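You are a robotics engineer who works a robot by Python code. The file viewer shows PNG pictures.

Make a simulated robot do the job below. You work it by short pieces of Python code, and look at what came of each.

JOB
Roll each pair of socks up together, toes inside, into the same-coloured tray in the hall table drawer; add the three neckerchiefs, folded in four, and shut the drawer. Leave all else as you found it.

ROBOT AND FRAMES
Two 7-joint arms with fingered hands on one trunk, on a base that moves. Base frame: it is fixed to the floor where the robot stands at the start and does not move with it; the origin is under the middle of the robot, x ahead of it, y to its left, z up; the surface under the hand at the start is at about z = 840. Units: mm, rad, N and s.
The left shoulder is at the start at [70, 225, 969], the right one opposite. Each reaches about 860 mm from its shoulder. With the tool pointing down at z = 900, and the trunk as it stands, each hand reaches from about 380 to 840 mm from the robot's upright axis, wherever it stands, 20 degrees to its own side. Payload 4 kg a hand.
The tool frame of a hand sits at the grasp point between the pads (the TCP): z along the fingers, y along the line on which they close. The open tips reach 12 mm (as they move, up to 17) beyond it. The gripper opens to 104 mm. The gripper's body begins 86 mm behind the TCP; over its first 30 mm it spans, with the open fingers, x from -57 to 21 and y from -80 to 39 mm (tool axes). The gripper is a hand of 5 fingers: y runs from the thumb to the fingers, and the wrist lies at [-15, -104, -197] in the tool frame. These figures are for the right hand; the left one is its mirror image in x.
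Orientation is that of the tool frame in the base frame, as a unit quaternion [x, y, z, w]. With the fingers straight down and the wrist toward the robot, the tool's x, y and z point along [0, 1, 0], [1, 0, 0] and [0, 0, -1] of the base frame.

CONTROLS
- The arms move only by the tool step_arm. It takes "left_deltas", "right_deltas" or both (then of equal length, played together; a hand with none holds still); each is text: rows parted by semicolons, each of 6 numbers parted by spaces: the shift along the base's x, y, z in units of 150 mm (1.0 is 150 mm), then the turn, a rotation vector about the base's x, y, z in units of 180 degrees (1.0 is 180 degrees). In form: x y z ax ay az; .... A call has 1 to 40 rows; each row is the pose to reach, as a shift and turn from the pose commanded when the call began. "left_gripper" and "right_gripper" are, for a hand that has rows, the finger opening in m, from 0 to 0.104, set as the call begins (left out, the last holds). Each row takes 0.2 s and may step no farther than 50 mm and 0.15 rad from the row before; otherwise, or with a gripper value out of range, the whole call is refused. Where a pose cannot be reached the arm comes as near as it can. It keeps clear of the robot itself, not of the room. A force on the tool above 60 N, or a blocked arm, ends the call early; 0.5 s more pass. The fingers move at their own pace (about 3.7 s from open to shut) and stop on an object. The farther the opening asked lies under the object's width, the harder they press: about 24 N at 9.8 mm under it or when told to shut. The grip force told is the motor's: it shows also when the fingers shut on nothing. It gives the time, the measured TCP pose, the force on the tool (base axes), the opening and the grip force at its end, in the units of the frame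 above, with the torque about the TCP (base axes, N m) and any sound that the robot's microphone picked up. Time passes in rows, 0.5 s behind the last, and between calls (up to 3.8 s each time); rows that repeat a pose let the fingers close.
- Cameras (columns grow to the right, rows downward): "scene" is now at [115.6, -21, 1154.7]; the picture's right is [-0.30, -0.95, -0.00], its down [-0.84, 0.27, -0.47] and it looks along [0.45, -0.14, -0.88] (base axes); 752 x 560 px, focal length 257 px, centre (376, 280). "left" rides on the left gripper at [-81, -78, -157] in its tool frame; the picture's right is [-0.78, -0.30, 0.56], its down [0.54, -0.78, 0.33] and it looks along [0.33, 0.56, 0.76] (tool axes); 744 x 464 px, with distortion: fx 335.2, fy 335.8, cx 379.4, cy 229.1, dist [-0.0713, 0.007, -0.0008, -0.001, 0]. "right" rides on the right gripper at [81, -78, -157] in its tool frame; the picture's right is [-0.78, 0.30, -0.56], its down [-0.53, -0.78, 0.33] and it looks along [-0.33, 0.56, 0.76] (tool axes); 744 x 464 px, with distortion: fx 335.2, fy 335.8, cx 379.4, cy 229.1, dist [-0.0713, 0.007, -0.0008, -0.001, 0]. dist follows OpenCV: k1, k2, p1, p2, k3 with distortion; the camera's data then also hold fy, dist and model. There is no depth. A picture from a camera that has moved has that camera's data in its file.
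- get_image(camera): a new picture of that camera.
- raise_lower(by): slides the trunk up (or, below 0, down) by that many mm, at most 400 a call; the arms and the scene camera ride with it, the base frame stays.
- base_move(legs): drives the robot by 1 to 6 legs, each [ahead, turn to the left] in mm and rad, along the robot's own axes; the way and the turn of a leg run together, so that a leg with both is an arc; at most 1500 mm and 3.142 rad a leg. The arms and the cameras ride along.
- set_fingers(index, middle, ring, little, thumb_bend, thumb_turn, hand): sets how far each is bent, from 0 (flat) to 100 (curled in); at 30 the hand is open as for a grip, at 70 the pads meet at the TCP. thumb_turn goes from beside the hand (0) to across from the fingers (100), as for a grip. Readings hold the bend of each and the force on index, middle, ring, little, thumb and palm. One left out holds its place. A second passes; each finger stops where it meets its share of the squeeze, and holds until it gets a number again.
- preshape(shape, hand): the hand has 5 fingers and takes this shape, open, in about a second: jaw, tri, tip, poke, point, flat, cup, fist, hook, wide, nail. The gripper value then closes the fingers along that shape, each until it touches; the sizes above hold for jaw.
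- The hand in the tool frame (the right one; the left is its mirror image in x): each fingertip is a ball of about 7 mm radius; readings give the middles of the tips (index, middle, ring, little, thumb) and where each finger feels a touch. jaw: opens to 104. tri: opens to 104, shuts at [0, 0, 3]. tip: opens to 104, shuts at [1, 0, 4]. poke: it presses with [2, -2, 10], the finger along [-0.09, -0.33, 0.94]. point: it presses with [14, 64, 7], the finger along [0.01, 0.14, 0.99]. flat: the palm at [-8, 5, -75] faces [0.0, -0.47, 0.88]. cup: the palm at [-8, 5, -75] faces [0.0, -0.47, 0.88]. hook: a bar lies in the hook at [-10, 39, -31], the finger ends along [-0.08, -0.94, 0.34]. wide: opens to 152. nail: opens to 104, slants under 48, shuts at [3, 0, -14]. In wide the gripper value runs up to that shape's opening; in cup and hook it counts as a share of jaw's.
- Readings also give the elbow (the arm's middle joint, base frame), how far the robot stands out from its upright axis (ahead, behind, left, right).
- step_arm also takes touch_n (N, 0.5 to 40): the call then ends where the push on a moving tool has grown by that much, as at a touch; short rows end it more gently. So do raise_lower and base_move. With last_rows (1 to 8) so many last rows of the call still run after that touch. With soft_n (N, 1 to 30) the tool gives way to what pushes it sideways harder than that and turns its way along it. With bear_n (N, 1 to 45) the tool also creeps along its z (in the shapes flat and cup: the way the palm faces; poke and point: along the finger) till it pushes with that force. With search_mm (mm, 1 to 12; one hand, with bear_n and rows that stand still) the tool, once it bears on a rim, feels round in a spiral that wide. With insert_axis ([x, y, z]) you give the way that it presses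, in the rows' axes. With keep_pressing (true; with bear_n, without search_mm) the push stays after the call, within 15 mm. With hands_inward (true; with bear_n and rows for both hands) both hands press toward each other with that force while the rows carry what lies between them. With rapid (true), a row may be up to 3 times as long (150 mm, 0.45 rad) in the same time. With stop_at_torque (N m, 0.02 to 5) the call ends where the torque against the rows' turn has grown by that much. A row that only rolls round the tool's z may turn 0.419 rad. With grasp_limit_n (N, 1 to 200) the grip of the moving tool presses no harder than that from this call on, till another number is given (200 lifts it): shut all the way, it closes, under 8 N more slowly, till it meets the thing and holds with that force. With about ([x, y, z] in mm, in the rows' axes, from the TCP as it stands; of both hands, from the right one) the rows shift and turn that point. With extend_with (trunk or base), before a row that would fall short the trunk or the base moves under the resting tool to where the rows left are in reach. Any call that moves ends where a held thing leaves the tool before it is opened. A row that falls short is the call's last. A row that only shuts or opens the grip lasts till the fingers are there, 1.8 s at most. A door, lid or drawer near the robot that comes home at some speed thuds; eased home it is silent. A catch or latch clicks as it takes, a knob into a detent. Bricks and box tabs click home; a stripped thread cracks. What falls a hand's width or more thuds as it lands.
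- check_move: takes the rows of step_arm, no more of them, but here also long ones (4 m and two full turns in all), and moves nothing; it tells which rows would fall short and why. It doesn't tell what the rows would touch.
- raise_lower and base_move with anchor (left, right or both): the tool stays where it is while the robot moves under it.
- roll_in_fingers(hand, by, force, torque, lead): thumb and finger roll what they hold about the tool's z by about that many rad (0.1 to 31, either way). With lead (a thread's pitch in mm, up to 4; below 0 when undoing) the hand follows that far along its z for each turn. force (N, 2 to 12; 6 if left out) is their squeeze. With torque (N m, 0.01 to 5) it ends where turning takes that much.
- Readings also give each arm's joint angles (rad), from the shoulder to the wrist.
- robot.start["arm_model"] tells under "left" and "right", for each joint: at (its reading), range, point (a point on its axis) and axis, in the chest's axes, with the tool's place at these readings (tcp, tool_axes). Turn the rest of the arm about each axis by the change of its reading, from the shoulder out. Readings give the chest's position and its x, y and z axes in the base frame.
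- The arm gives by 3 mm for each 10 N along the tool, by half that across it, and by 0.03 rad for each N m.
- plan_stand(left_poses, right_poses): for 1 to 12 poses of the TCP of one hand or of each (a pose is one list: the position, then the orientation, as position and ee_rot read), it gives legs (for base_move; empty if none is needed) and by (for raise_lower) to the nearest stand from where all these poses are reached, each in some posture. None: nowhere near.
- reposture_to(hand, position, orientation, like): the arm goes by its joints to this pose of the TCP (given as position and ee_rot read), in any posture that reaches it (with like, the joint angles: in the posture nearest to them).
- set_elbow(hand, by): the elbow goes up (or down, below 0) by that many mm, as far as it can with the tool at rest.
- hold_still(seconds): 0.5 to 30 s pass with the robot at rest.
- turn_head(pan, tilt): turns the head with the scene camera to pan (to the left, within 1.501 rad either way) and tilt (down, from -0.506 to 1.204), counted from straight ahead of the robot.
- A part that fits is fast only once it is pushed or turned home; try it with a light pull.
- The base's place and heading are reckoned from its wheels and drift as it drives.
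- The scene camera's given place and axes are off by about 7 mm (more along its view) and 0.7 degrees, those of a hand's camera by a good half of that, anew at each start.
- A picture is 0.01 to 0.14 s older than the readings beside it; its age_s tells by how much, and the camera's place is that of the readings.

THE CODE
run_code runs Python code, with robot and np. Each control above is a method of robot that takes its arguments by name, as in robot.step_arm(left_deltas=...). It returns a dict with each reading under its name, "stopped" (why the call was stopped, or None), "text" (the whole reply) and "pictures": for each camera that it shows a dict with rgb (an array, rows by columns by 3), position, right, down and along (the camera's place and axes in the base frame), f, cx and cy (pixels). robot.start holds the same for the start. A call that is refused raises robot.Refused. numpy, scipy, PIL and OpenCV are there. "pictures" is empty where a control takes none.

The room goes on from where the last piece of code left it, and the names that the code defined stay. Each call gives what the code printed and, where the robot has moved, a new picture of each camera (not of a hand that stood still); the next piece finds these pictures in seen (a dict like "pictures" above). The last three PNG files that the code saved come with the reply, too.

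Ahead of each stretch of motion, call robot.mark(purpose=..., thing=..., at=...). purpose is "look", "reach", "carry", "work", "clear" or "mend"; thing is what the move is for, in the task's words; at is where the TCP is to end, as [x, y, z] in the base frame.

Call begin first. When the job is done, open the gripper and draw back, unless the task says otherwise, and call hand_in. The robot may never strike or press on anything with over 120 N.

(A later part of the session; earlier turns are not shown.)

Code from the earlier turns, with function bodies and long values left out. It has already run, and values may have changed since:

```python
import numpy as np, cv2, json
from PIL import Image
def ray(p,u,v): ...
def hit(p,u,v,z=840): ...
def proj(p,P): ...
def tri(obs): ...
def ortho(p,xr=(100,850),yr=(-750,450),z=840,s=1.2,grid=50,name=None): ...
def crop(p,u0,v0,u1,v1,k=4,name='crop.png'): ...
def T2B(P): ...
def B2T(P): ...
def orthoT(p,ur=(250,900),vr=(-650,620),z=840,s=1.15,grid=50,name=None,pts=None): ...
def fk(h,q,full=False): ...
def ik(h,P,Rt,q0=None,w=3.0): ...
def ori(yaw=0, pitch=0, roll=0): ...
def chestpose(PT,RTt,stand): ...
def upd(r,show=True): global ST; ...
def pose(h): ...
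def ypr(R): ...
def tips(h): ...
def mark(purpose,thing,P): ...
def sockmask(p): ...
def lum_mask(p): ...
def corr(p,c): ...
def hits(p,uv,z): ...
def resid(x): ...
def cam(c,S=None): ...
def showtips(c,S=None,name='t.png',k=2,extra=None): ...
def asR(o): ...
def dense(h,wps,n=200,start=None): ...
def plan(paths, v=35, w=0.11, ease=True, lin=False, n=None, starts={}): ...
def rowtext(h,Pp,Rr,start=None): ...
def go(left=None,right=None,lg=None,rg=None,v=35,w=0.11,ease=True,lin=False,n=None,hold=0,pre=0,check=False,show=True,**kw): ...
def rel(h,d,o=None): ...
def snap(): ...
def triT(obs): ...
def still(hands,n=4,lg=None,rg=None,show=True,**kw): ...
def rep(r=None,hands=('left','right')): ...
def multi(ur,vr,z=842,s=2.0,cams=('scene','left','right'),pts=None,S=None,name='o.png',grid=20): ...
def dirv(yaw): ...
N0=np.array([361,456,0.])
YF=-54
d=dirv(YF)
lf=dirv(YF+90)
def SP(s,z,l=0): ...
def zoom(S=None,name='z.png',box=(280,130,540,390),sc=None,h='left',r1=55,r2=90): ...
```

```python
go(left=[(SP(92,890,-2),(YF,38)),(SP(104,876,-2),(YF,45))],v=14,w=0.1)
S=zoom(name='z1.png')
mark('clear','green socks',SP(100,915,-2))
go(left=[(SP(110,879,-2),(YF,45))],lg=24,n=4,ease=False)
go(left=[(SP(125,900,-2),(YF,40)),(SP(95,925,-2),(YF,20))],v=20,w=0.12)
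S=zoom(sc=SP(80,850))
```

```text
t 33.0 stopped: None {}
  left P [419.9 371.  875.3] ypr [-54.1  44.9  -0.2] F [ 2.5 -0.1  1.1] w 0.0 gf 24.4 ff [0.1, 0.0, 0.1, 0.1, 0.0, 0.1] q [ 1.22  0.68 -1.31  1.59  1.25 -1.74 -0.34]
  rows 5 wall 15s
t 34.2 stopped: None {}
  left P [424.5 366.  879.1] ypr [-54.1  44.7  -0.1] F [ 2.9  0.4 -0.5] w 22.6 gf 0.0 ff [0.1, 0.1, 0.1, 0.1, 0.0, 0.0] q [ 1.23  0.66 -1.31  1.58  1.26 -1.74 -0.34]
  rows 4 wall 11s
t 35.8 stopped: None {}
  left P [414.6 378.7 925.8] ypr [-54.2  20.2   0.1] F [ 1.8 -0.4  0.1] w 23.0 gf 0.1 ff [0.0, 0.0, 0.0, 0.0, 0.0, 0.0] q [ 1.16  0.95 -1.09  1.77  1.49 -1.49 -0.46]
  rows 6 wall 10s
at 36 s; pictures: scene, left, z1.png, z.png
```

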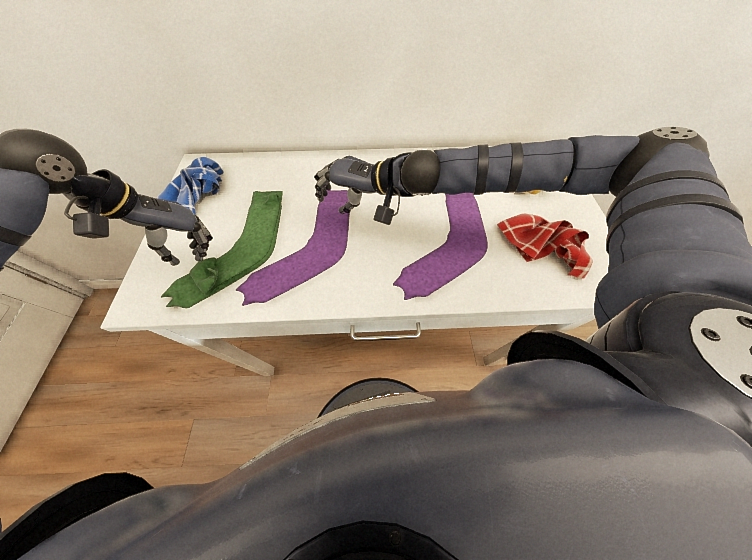

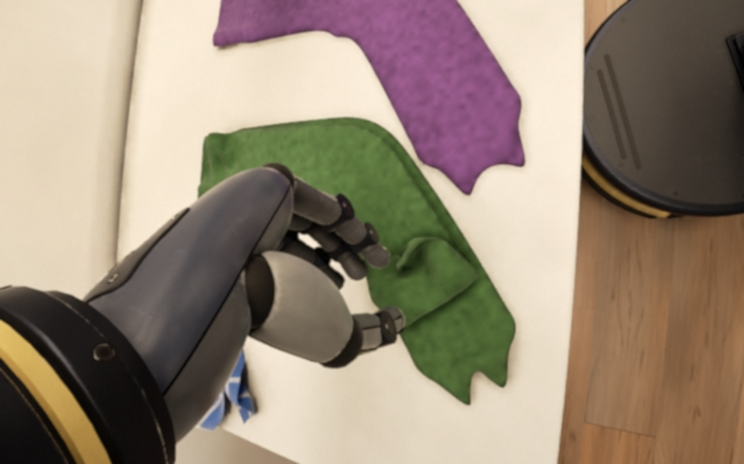

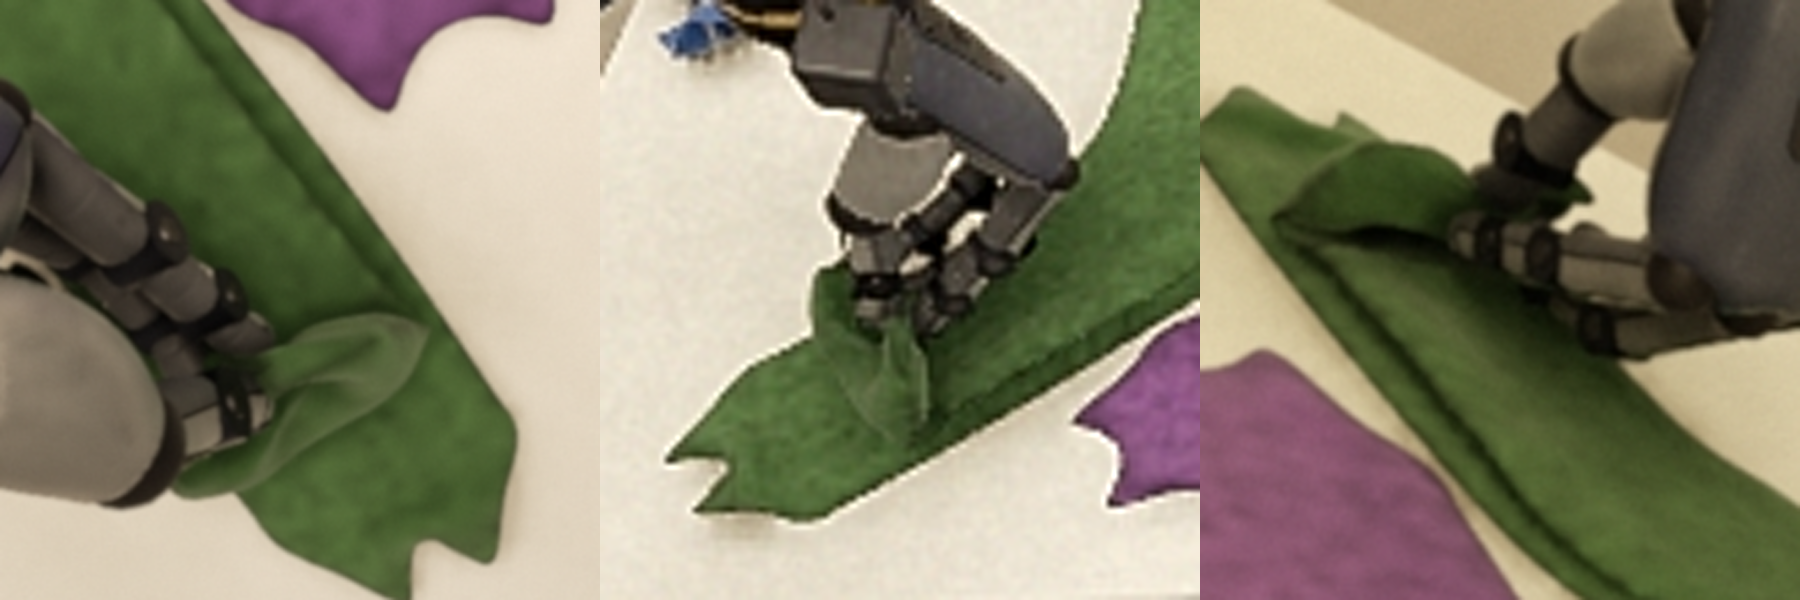

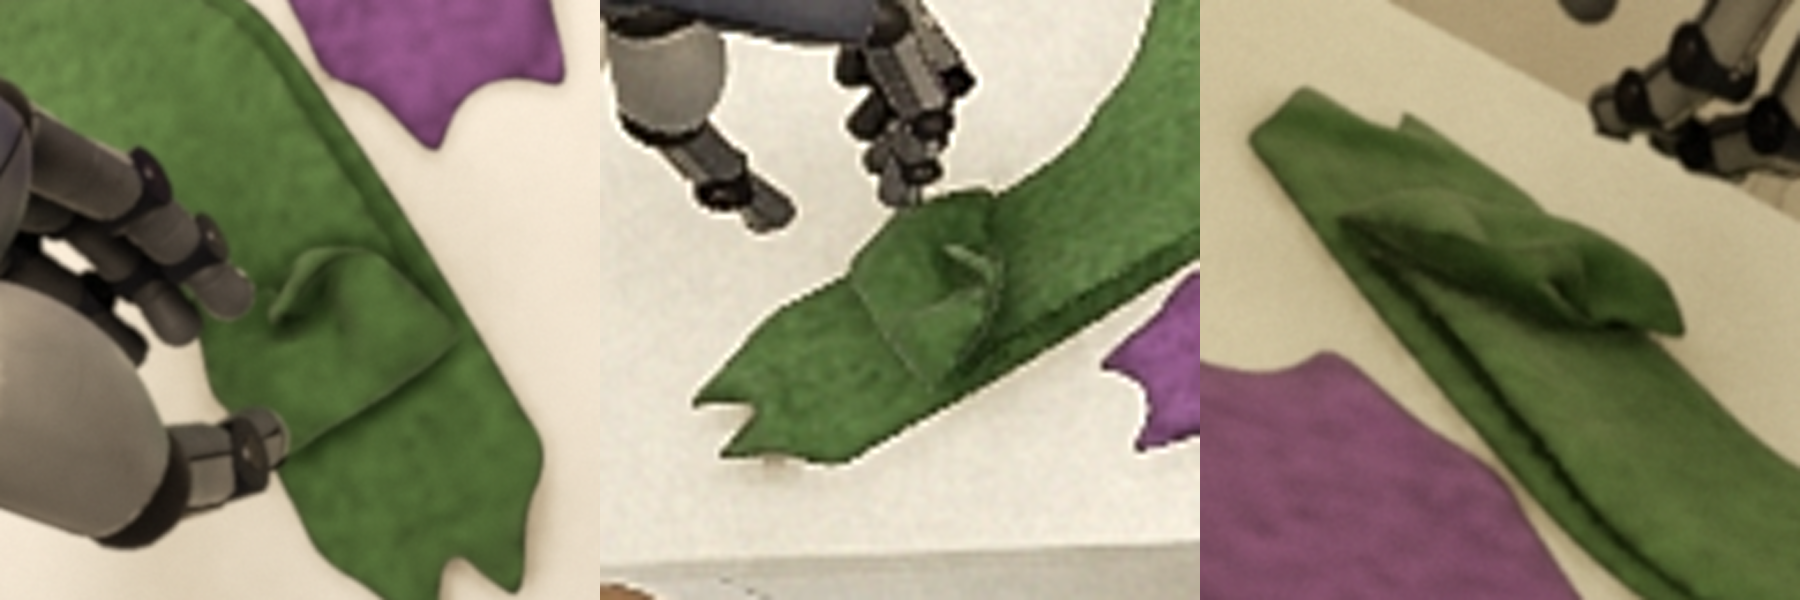

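```python
def orthoS(p,O,yaw,sr,lr,z,s=3,grid=20):
    dd=dirv(yaw);ll=dirv(yaw+90)
    xs=sr[1]-np.arange(int((sr[1]-sr[0])*s))/s; ys=lr[1]-np.arange(int((lr[1]-lr[0])*s))/s
    X,Y=np.meshgrid(xs,ys,indexing='ij')
    W=np.array([O[0],O[1],z])+X[...,None]*dd+Y[...,None]*ll
    uv=proj(p,T2B(W)).astype(np.float32)
    im=cv2.remap(p['rgb'],uv[...,0],uv[...,1],cv2.INTER_CUBIC)
    im=(255*(im/255.)**0.75).astype(np.uint8);ov=im.copy()
    U=range(int(np.ceil(sr[0]/grid))*grid,int(sr[1])+1,grid);V=range(int(np.ceil(lr[0]/grid))*grid,int(lr[1])+1,grid)
    for x in U: r=int(round((sr[1]-x)*s)); cv2.line(ov,(0,r),(im.shape[1],r),(0,120,255),1)
    for y in V: c=int(round((lr[1]-y)*s)); cv2.line(ov,(c,0),(c,im.shape[0]),(0,120,255),1)
    im=cv2.addWeighted(ov,0.3,im,0.7,0)
    for x in U: cv2.putText(im,str(x),(2,int(round((sr[1]-x)*s))-2),0,0.4,(255,0,0),1,cv2.LINE_AA)
    for y in V: cv2.putText(im,str(y),(int(round((lr[1]-y)*s))+2,12),0,0.4,(255,0,0),1,cv2.LINE_AA)
    return im
def multiS(sr,z,lr=(-80,80),S=None,s=3,cams=('left','scene','right'),name='o.png',O=None,yaw=None):
    S=S or snap()
    Image.fromarray(np.hstack([orthoS(cam(c,S),N0 if O is None else O,YF if yaw is None else yaw,sr,lr,z,s) for c in cams])).save(name)
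multiS((-30,180),850,S=S)
```

```text
at 36 s; pictures: o.png
```

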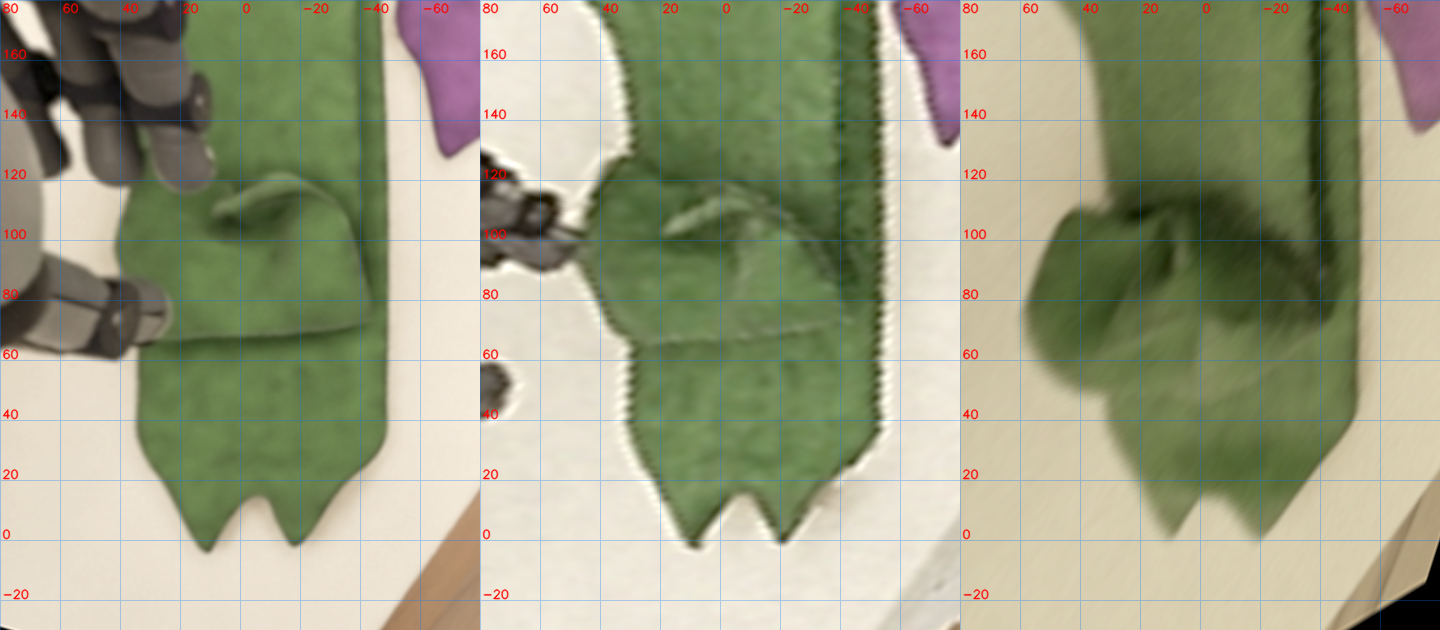

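```python
mark('reach','toe of the lower green sock',SP(12,854,-5))
go(left=[(SP(35,905,-4),(YF,5)),(SP(12,872,-5),(YF,0)),(SP(12,856,-5),(YF,0))],lg=28,v=24,w=0.12)
mark('work','roll the green socks',SP(92,885,-3))
go(left=[(SP(13,852,-5),None),(SP(24,851,-5),None)],lg=0,n=6,ease=False,lin=True,bear_n=5)
S=zoom(name='z1.png')
go(left=[(SP(34,876,-4),(YF,8)),(SP(58,892,-3),(YF,22))],v=14,w=0.1)
S=zoom()
```

```text
t 37.7 stopped: None {}
  left P [364.7 442.8 855.5] ypr [-53.7   0.1  -0.1] F [0.4 0.2 1.5] w 26.1 gf 0.0 ff [0.1, 0.1, 0.0, 0.0, 0.0, 0.1] q [ 0.78  1.28 -0.97  1.74  1.87 -1.02 -0.98]
  rows 7 wall 4s
t 39.4 stopped: None {'left_touch': [None, None, None, None, [-2.1, -13.9, 12.4]]}
  left P [370.6 433.7 853. ] ypr [-53.7   0.1  -0.1] F [-1.   1.   4.7] w 0.0 gf 24.0 ff [0.0, 0.0, 0.1, 0.0, 1.0, 0.1] q [ 0.78  1.26 -0.98  1.74  1.84 -1.02 -0.95]
  rows 6 wall 19s
t 41.0 stopped: None {}
  left P [392.9 407.1 890.1] ypr [-54.2  22.    0. ] F [0.9 0.6 0.3] w 0.0 gf 24.1 ff [0.1, 0.0, 0.0, 0.0, 0.0, 0.0] q [ 1.06  1.02 -1.08  1.78  1.46 -1.45 -0.53]
  rows 6 wall 18s
at 41 s; pictures: scene, left, z1.png, z.png
```

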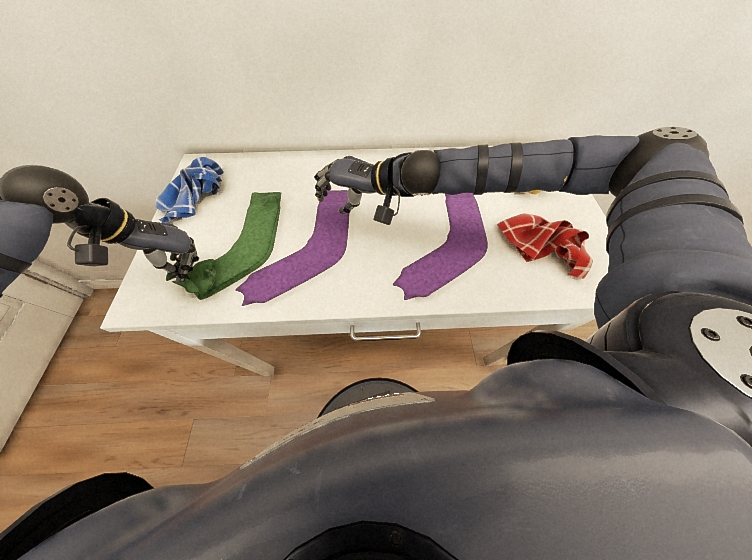

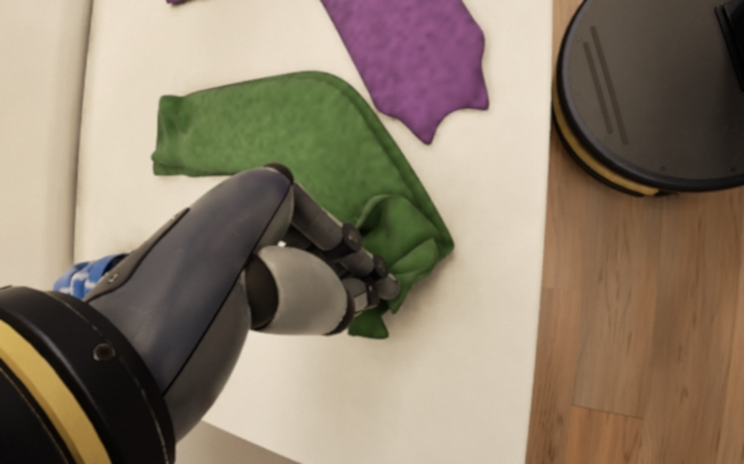

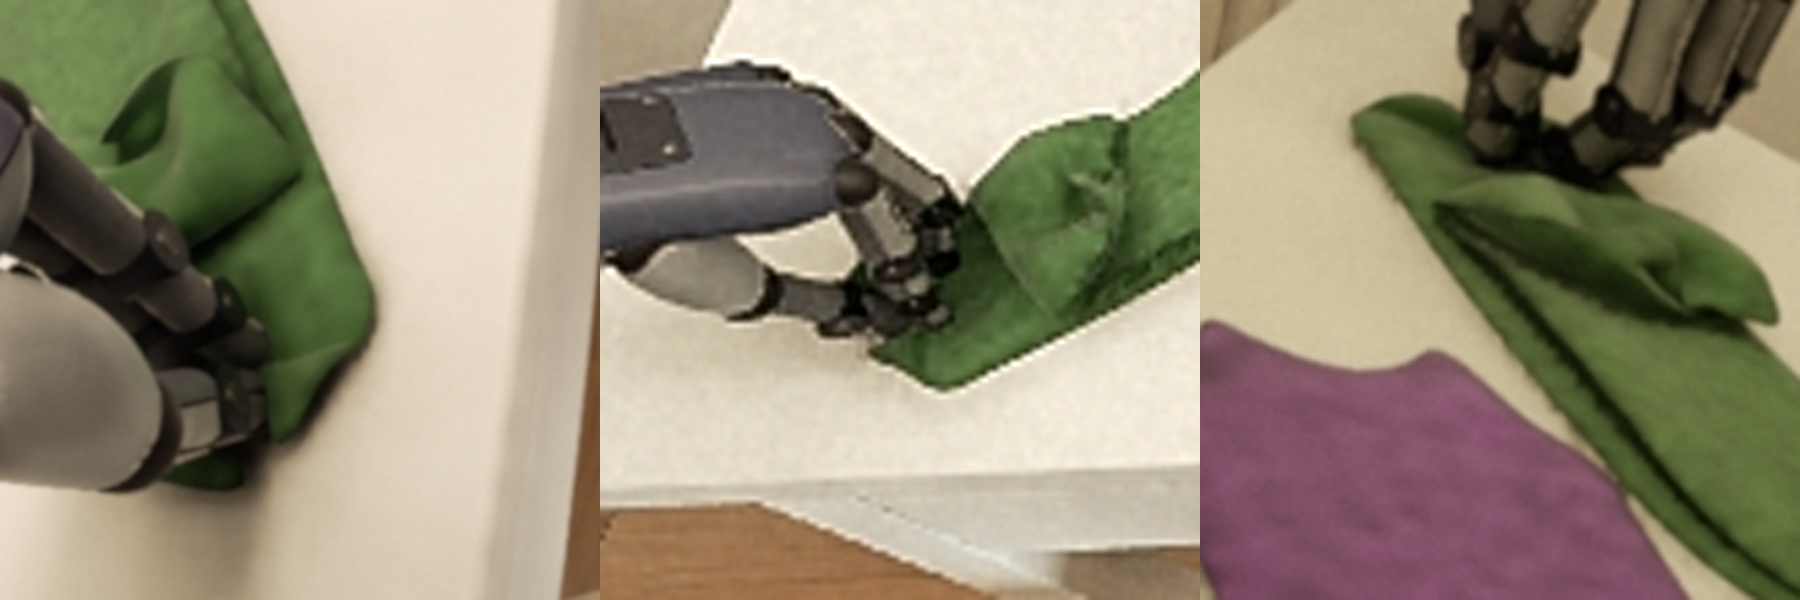

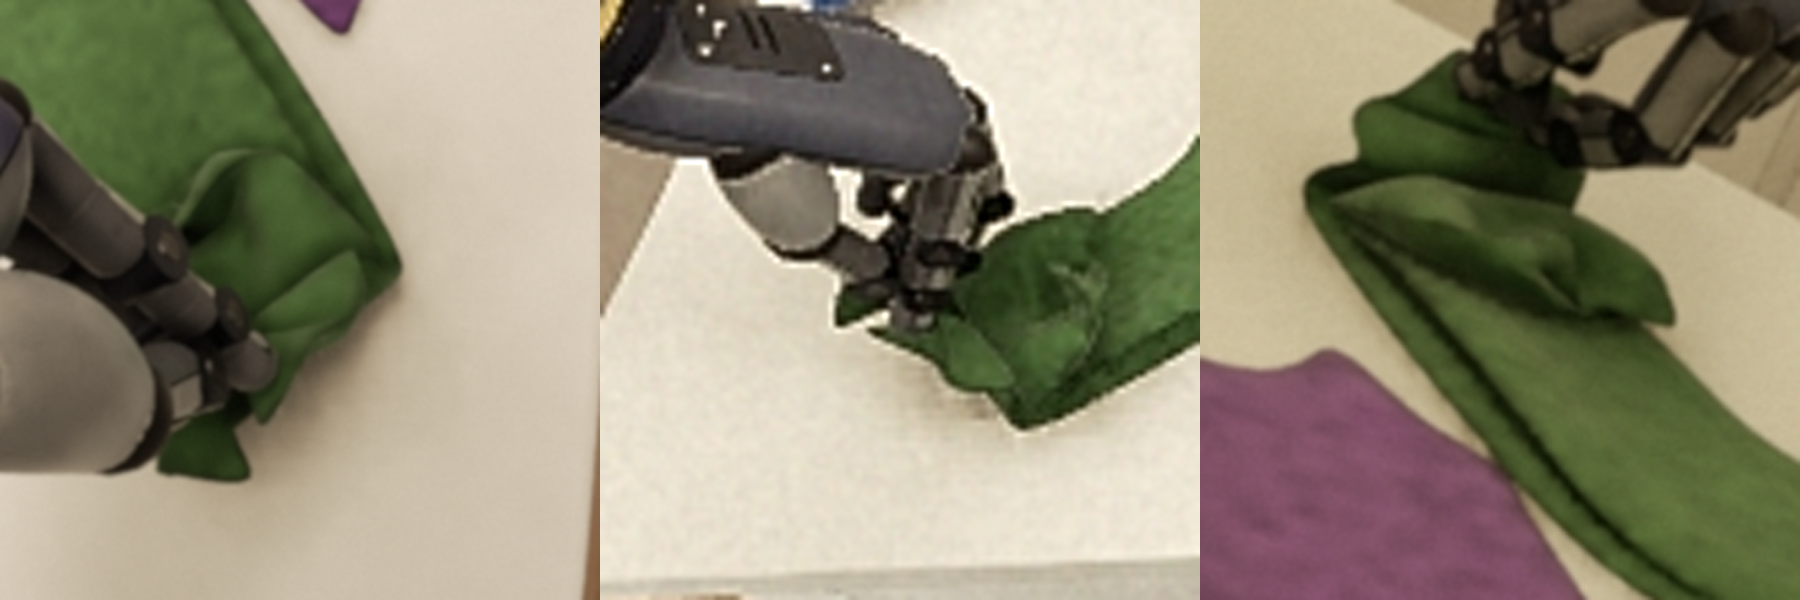

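```python
go(left=[(SP(85,893,-3),(YF,35)),(SP(101,884,-3),(YF,42))],v=14,w=0.1)
mark('clear','green socks',SP(100,925,-2))
go(left=[(SP(107,886,-3),(YF,42))],lg=24,n=4,ease=False)
go(left=[(SP(122,905,-3),(YF,38)),(SP(95,930,-3),(YF,12))],v=20,w=0.12)
S=zoom(sc=SP(90,855));multiS((20,200),858,S=S)
```

```text
t 42.7 stopped: None {}
  left P [417.7 372.7 883.5] ypr [-54.   41.9   0.1] F [ 2.3  0.3 -0.1] w 0.0 gf 24.1 ff [0.1, 0.0, 0.0, 0.0, 0.0, 0.0] q [ 1.19  0.71 -1.24  1.63  1.26 -1.74 -0.36]
  rows 6 wall 17s
t 44.0 stopped: None {}
  left P [421.7 367.5 886.3] ypr [-53.9  41.8   0.1] F [1.9 0.4 0.2] w 24.6 gf 0.1 ff [0.0, 0.0, 0.0, 0.0, 0.1, 0.0] q [ 1.2   0.7  -1.24  1.62  1.26 -1.74 -0.35]
  rows 4 wall 14s
t 45.7 stopped: None {}
  left P [414.6 377.3 930.5] ypr [-54.2  12.3   0. ] F [ 2.2 -0.6  1.5] w 24.6 gf 0.0 ff [0.1, 0.0, 0.0, 0.1, 0.0, 0.0] q [ 1.06  1.   -0.97  1.79  1.56 -1.4  -0.53]
  rows 7 wall 7s
at 46 s; pictures: scene, left, z.png, o.png
```

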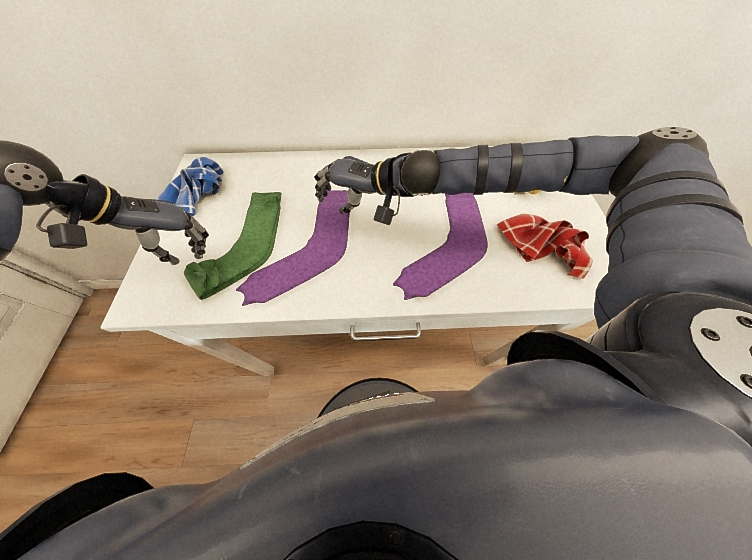

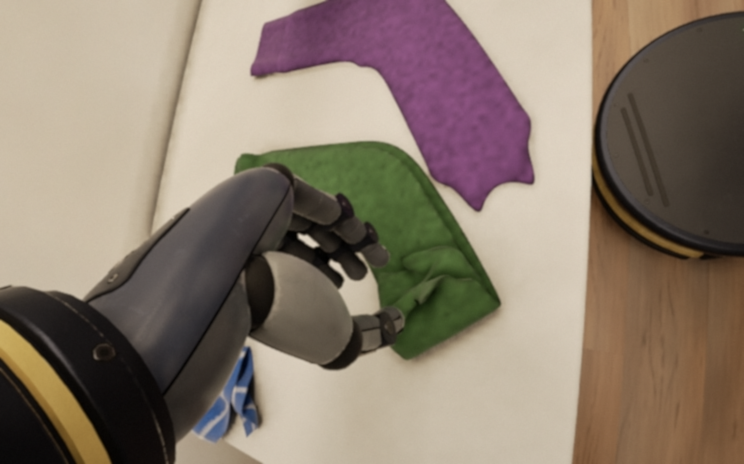

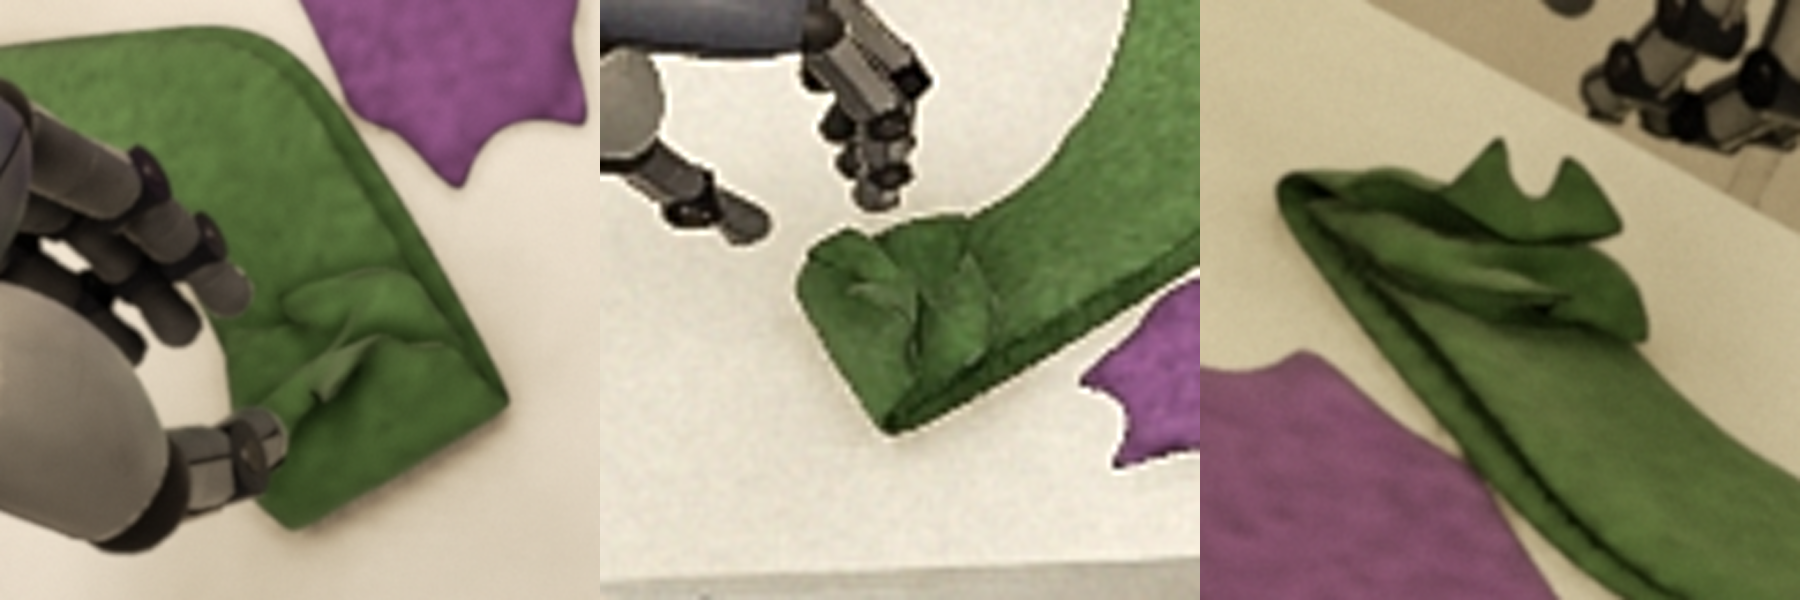

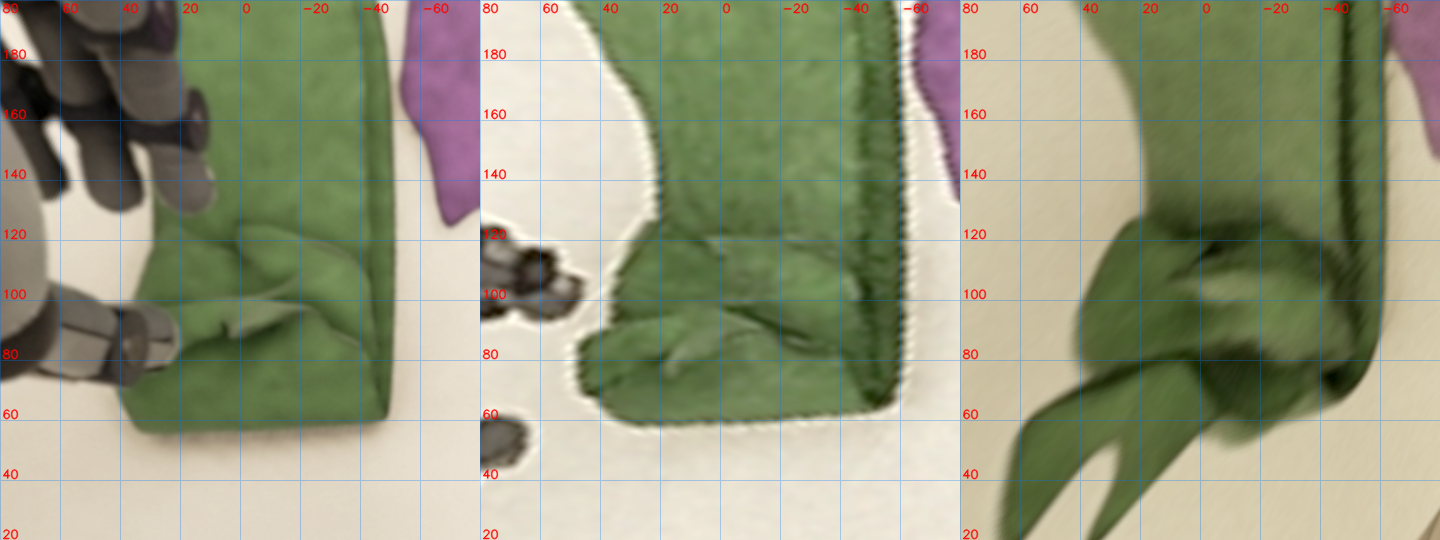

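```python
mark('reach','green sock roll',SP(76,860,-8))
go(left=[(SP(80,900,-8),(YF,-5)),(SP(76,876,-8),(YF,-10)),(SP(74,860,-8),(YF,-10))],lg=46,v=18,w=0.1)
S=zoom(name='z1.png');print(tips('left').round(1))
mark('work','roll the green socks',SP(150,890,-8))
go(left=[(SP(80,857,-8),(YF,-7)),(SP(92,860,-8),(YF,2)),(SP(100,865,-8),(YF,10))],lg=4,n=8,ease=False,lin=True)
S=zoom()
```

```text
t 47.5 stopped: None {}
  left P [397.4 391.4 858.9] ypr [-54.1 -10.1  -0.4] F [-0.8  1.1  0.8] w 46.0 gf 0.1 ff [0.1, 0.0, 0.0, 0.0, 0.1, 0.0] q [ 0.66  1.18 -0.84  1.74  1.92 -0.95 -1.01]
  rows 7 wall 10s
[[411.1 363.8 860.2]
 [424.2 373.8 860. ]
 [437.8 382.6 864.3]
 [450.2 392.6 875.1]
 [379.9 415.6 851.3]]
t 49.6 stopped: None {}
  left P [413.4 370.7 865.7] ypr [-53.9   9.9   0.4] F [0.  2.2 0.1] w 5.1 gf 10.4 ff [0.0, 0.1, 0.1, 0.1, 0.0, 0.0] q [ 0.92  1.   -0.99  1.78  1.49 -1.24 -0.58]
  rows 8 wall 32s
at 50 s; pictures: scene, left, z1.png, z.png
```

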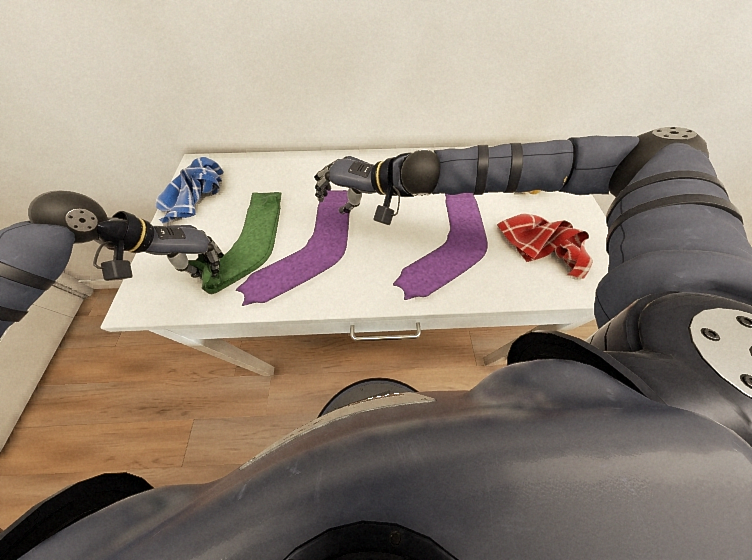

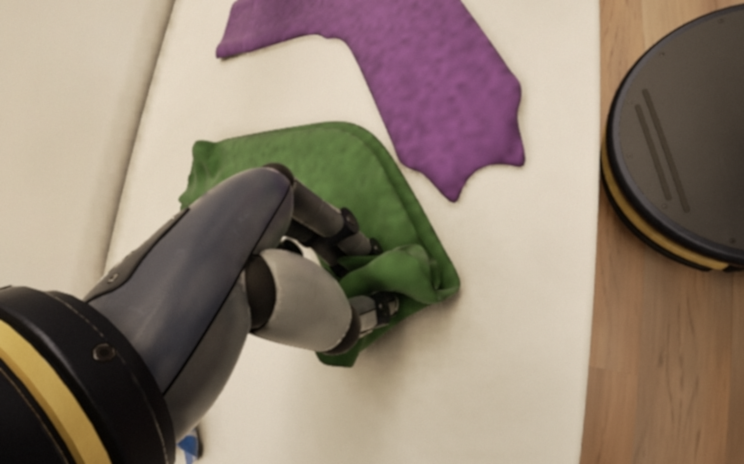

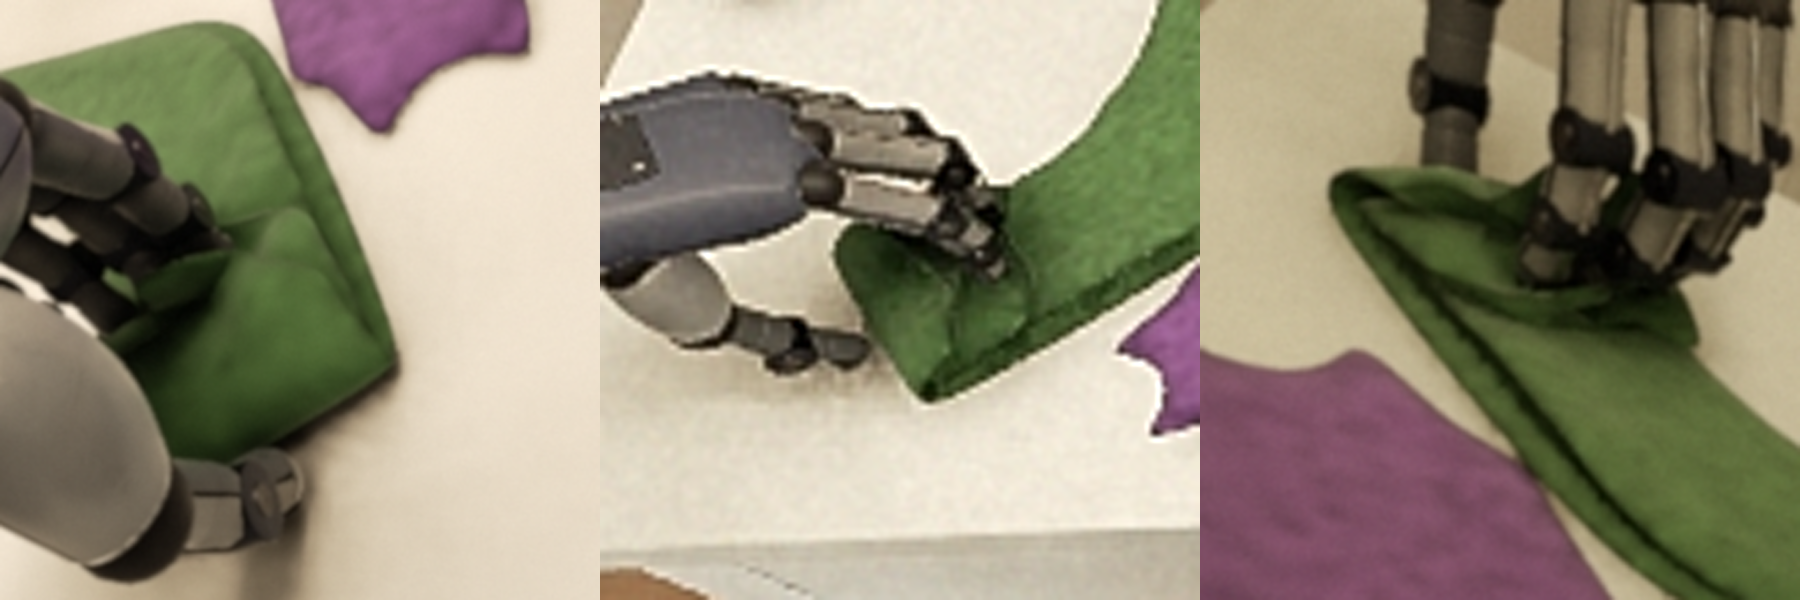

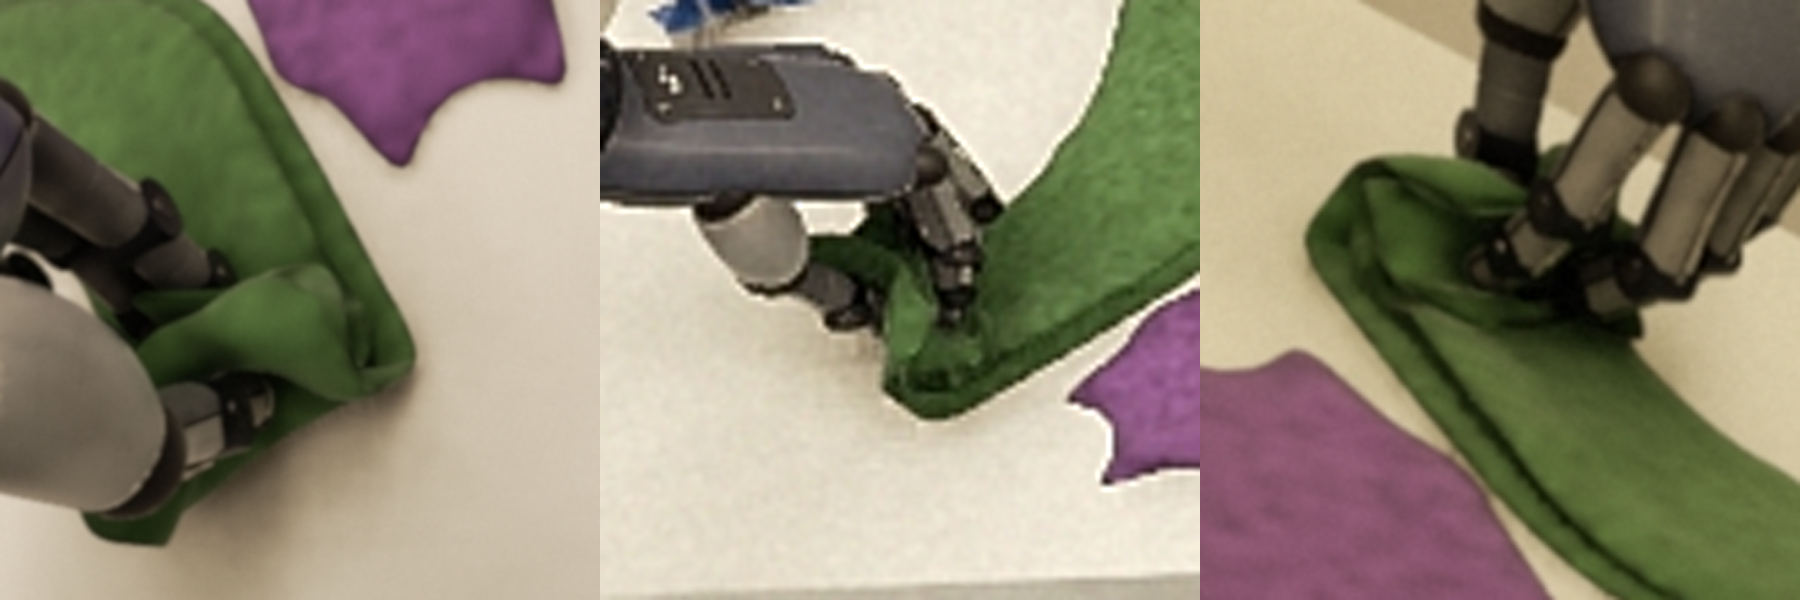

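```python
go(left=[(SP(110,882,-8),(YF,22)),(SP(132,892,-8),(YF,38)),(SP(152,888,-8),(YF,52))],v=14,w=0.1)
S=zoom()
```

```text
t 51.9 stopped: None {}
  left P [444.  327.5 887.5] ypr [-53.6  52.    0. ] F [3.9 0.4 0.7] w 0.0 gf 0.9 ff [0.0, 0.1, 0.0, 0.1, 0.0, 0.0] q [ 1.31  0.48 -1.41  1.44  1.26 -1.83 -0.27]
  rows 9 wall 28s
at 52 s; pictures: scene, left, z.png
```

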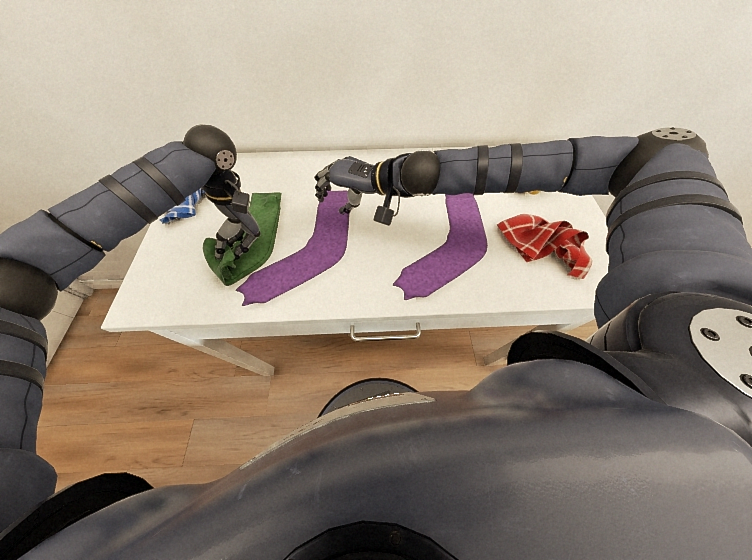

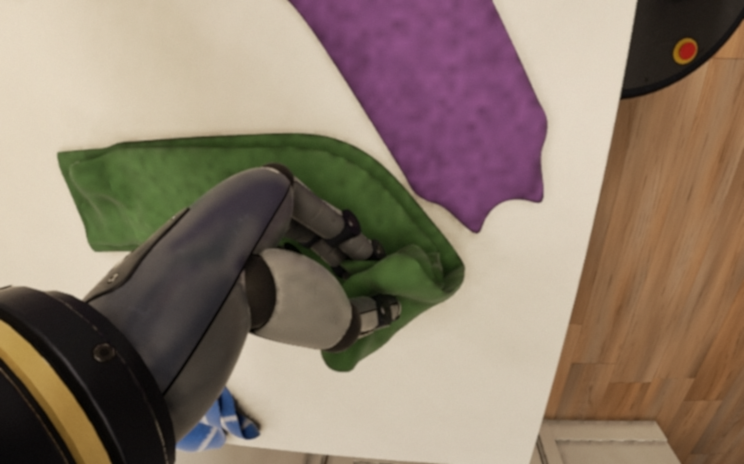

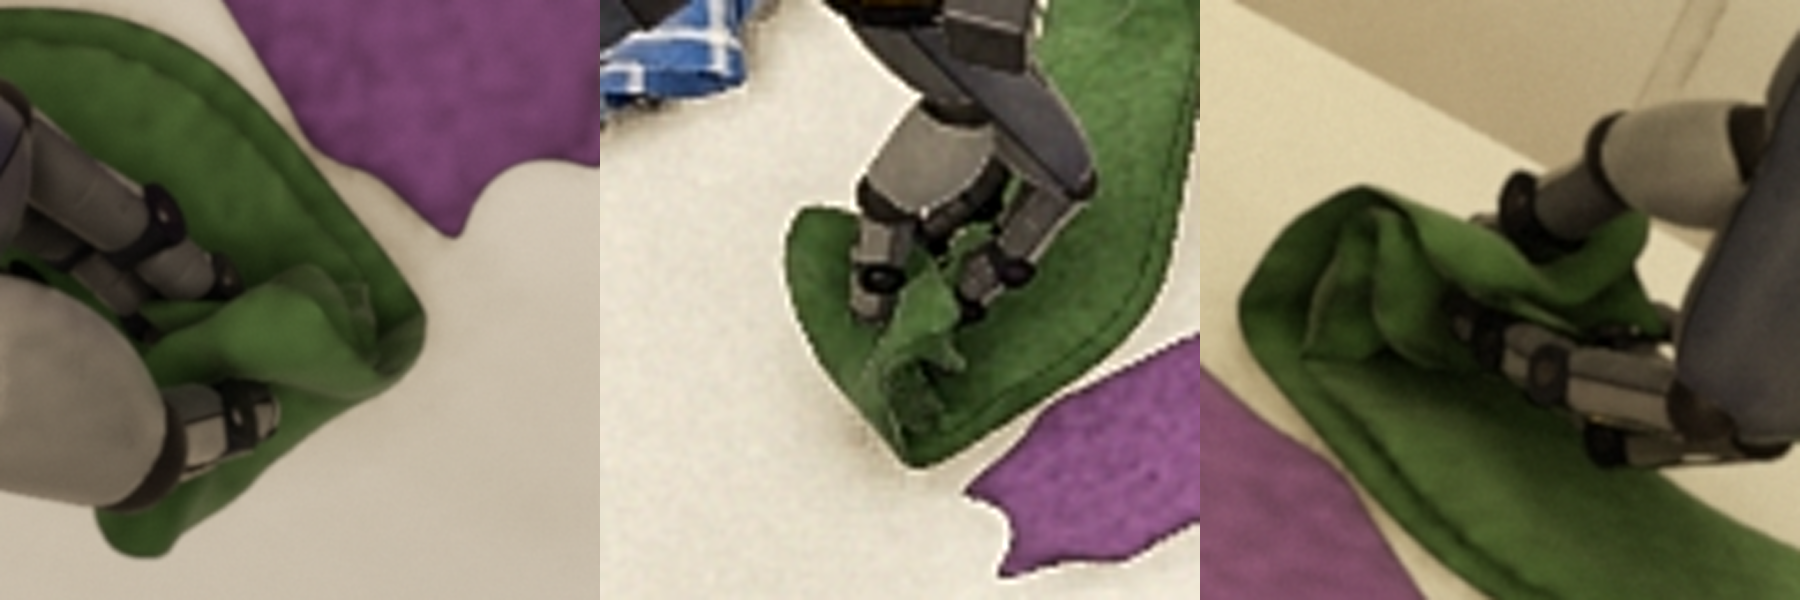

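```python
go(left=[(SP(162,880,-8),(YF,55))],v=8,w=0.1,ease=False)
mark('clear','green sock roll',SP(150,935,-8))
go(left=[(SP(170,882,-8),(YF,55))],lg=28,n=5,ease=False)
go(left=[(SP(192,900,-8),(YF,48)),(SP(180,935,-6),(YF,25)),(SP(150,940,-4),(YF,8))],v=20,w=0.12)
S=zoom(sc=SP(150,860));multiS((80,260),865,S=S)
```

```text
t 52.7 stopped: None {}
  left P [450.  320.5 880.6] ypr [-54.3  55.   -0.2] F [3.8 0.5 0.6] w 0.0 gf 0.8 ff [0.0, 0.1, 0.0, 0.0, 0.0, 0.1] q [ 1.35  0.42 -1.5   1.37  1.3  -1.81 -0.27]
  rows 2 wall 9s
t 54.1 stopped: None {}
  left P [454.5 314.  882. ] ypr [-54.1  55.   -0.1] F [ 3.4 -1.1 -0.3] w 26.5 gf 0.1 ff [0.1, 0.0, 0.0, 0.0, 0.1, 0.0] q [ 1.35  0.4  -1.5   1.35  1.3  -1.82 -0.27]
  rows 5 wall 17s
t 56.4 stopped: None {}
  left P [445.5 332.8 940.7] ypr [-53.8   7.9   0.3] F [0.4 0.  0. ] w 26.9 gf 0.1 ff [0.1, 0.0, 0.1, 0.0, 0.1, 0.0] q [ 1.17  0.93 -1.09  1.77  1.58 -1.3  -0.45]
  rows 9 wall 19s
at 56 s; pictures: scene, left, z.png, o.png
```

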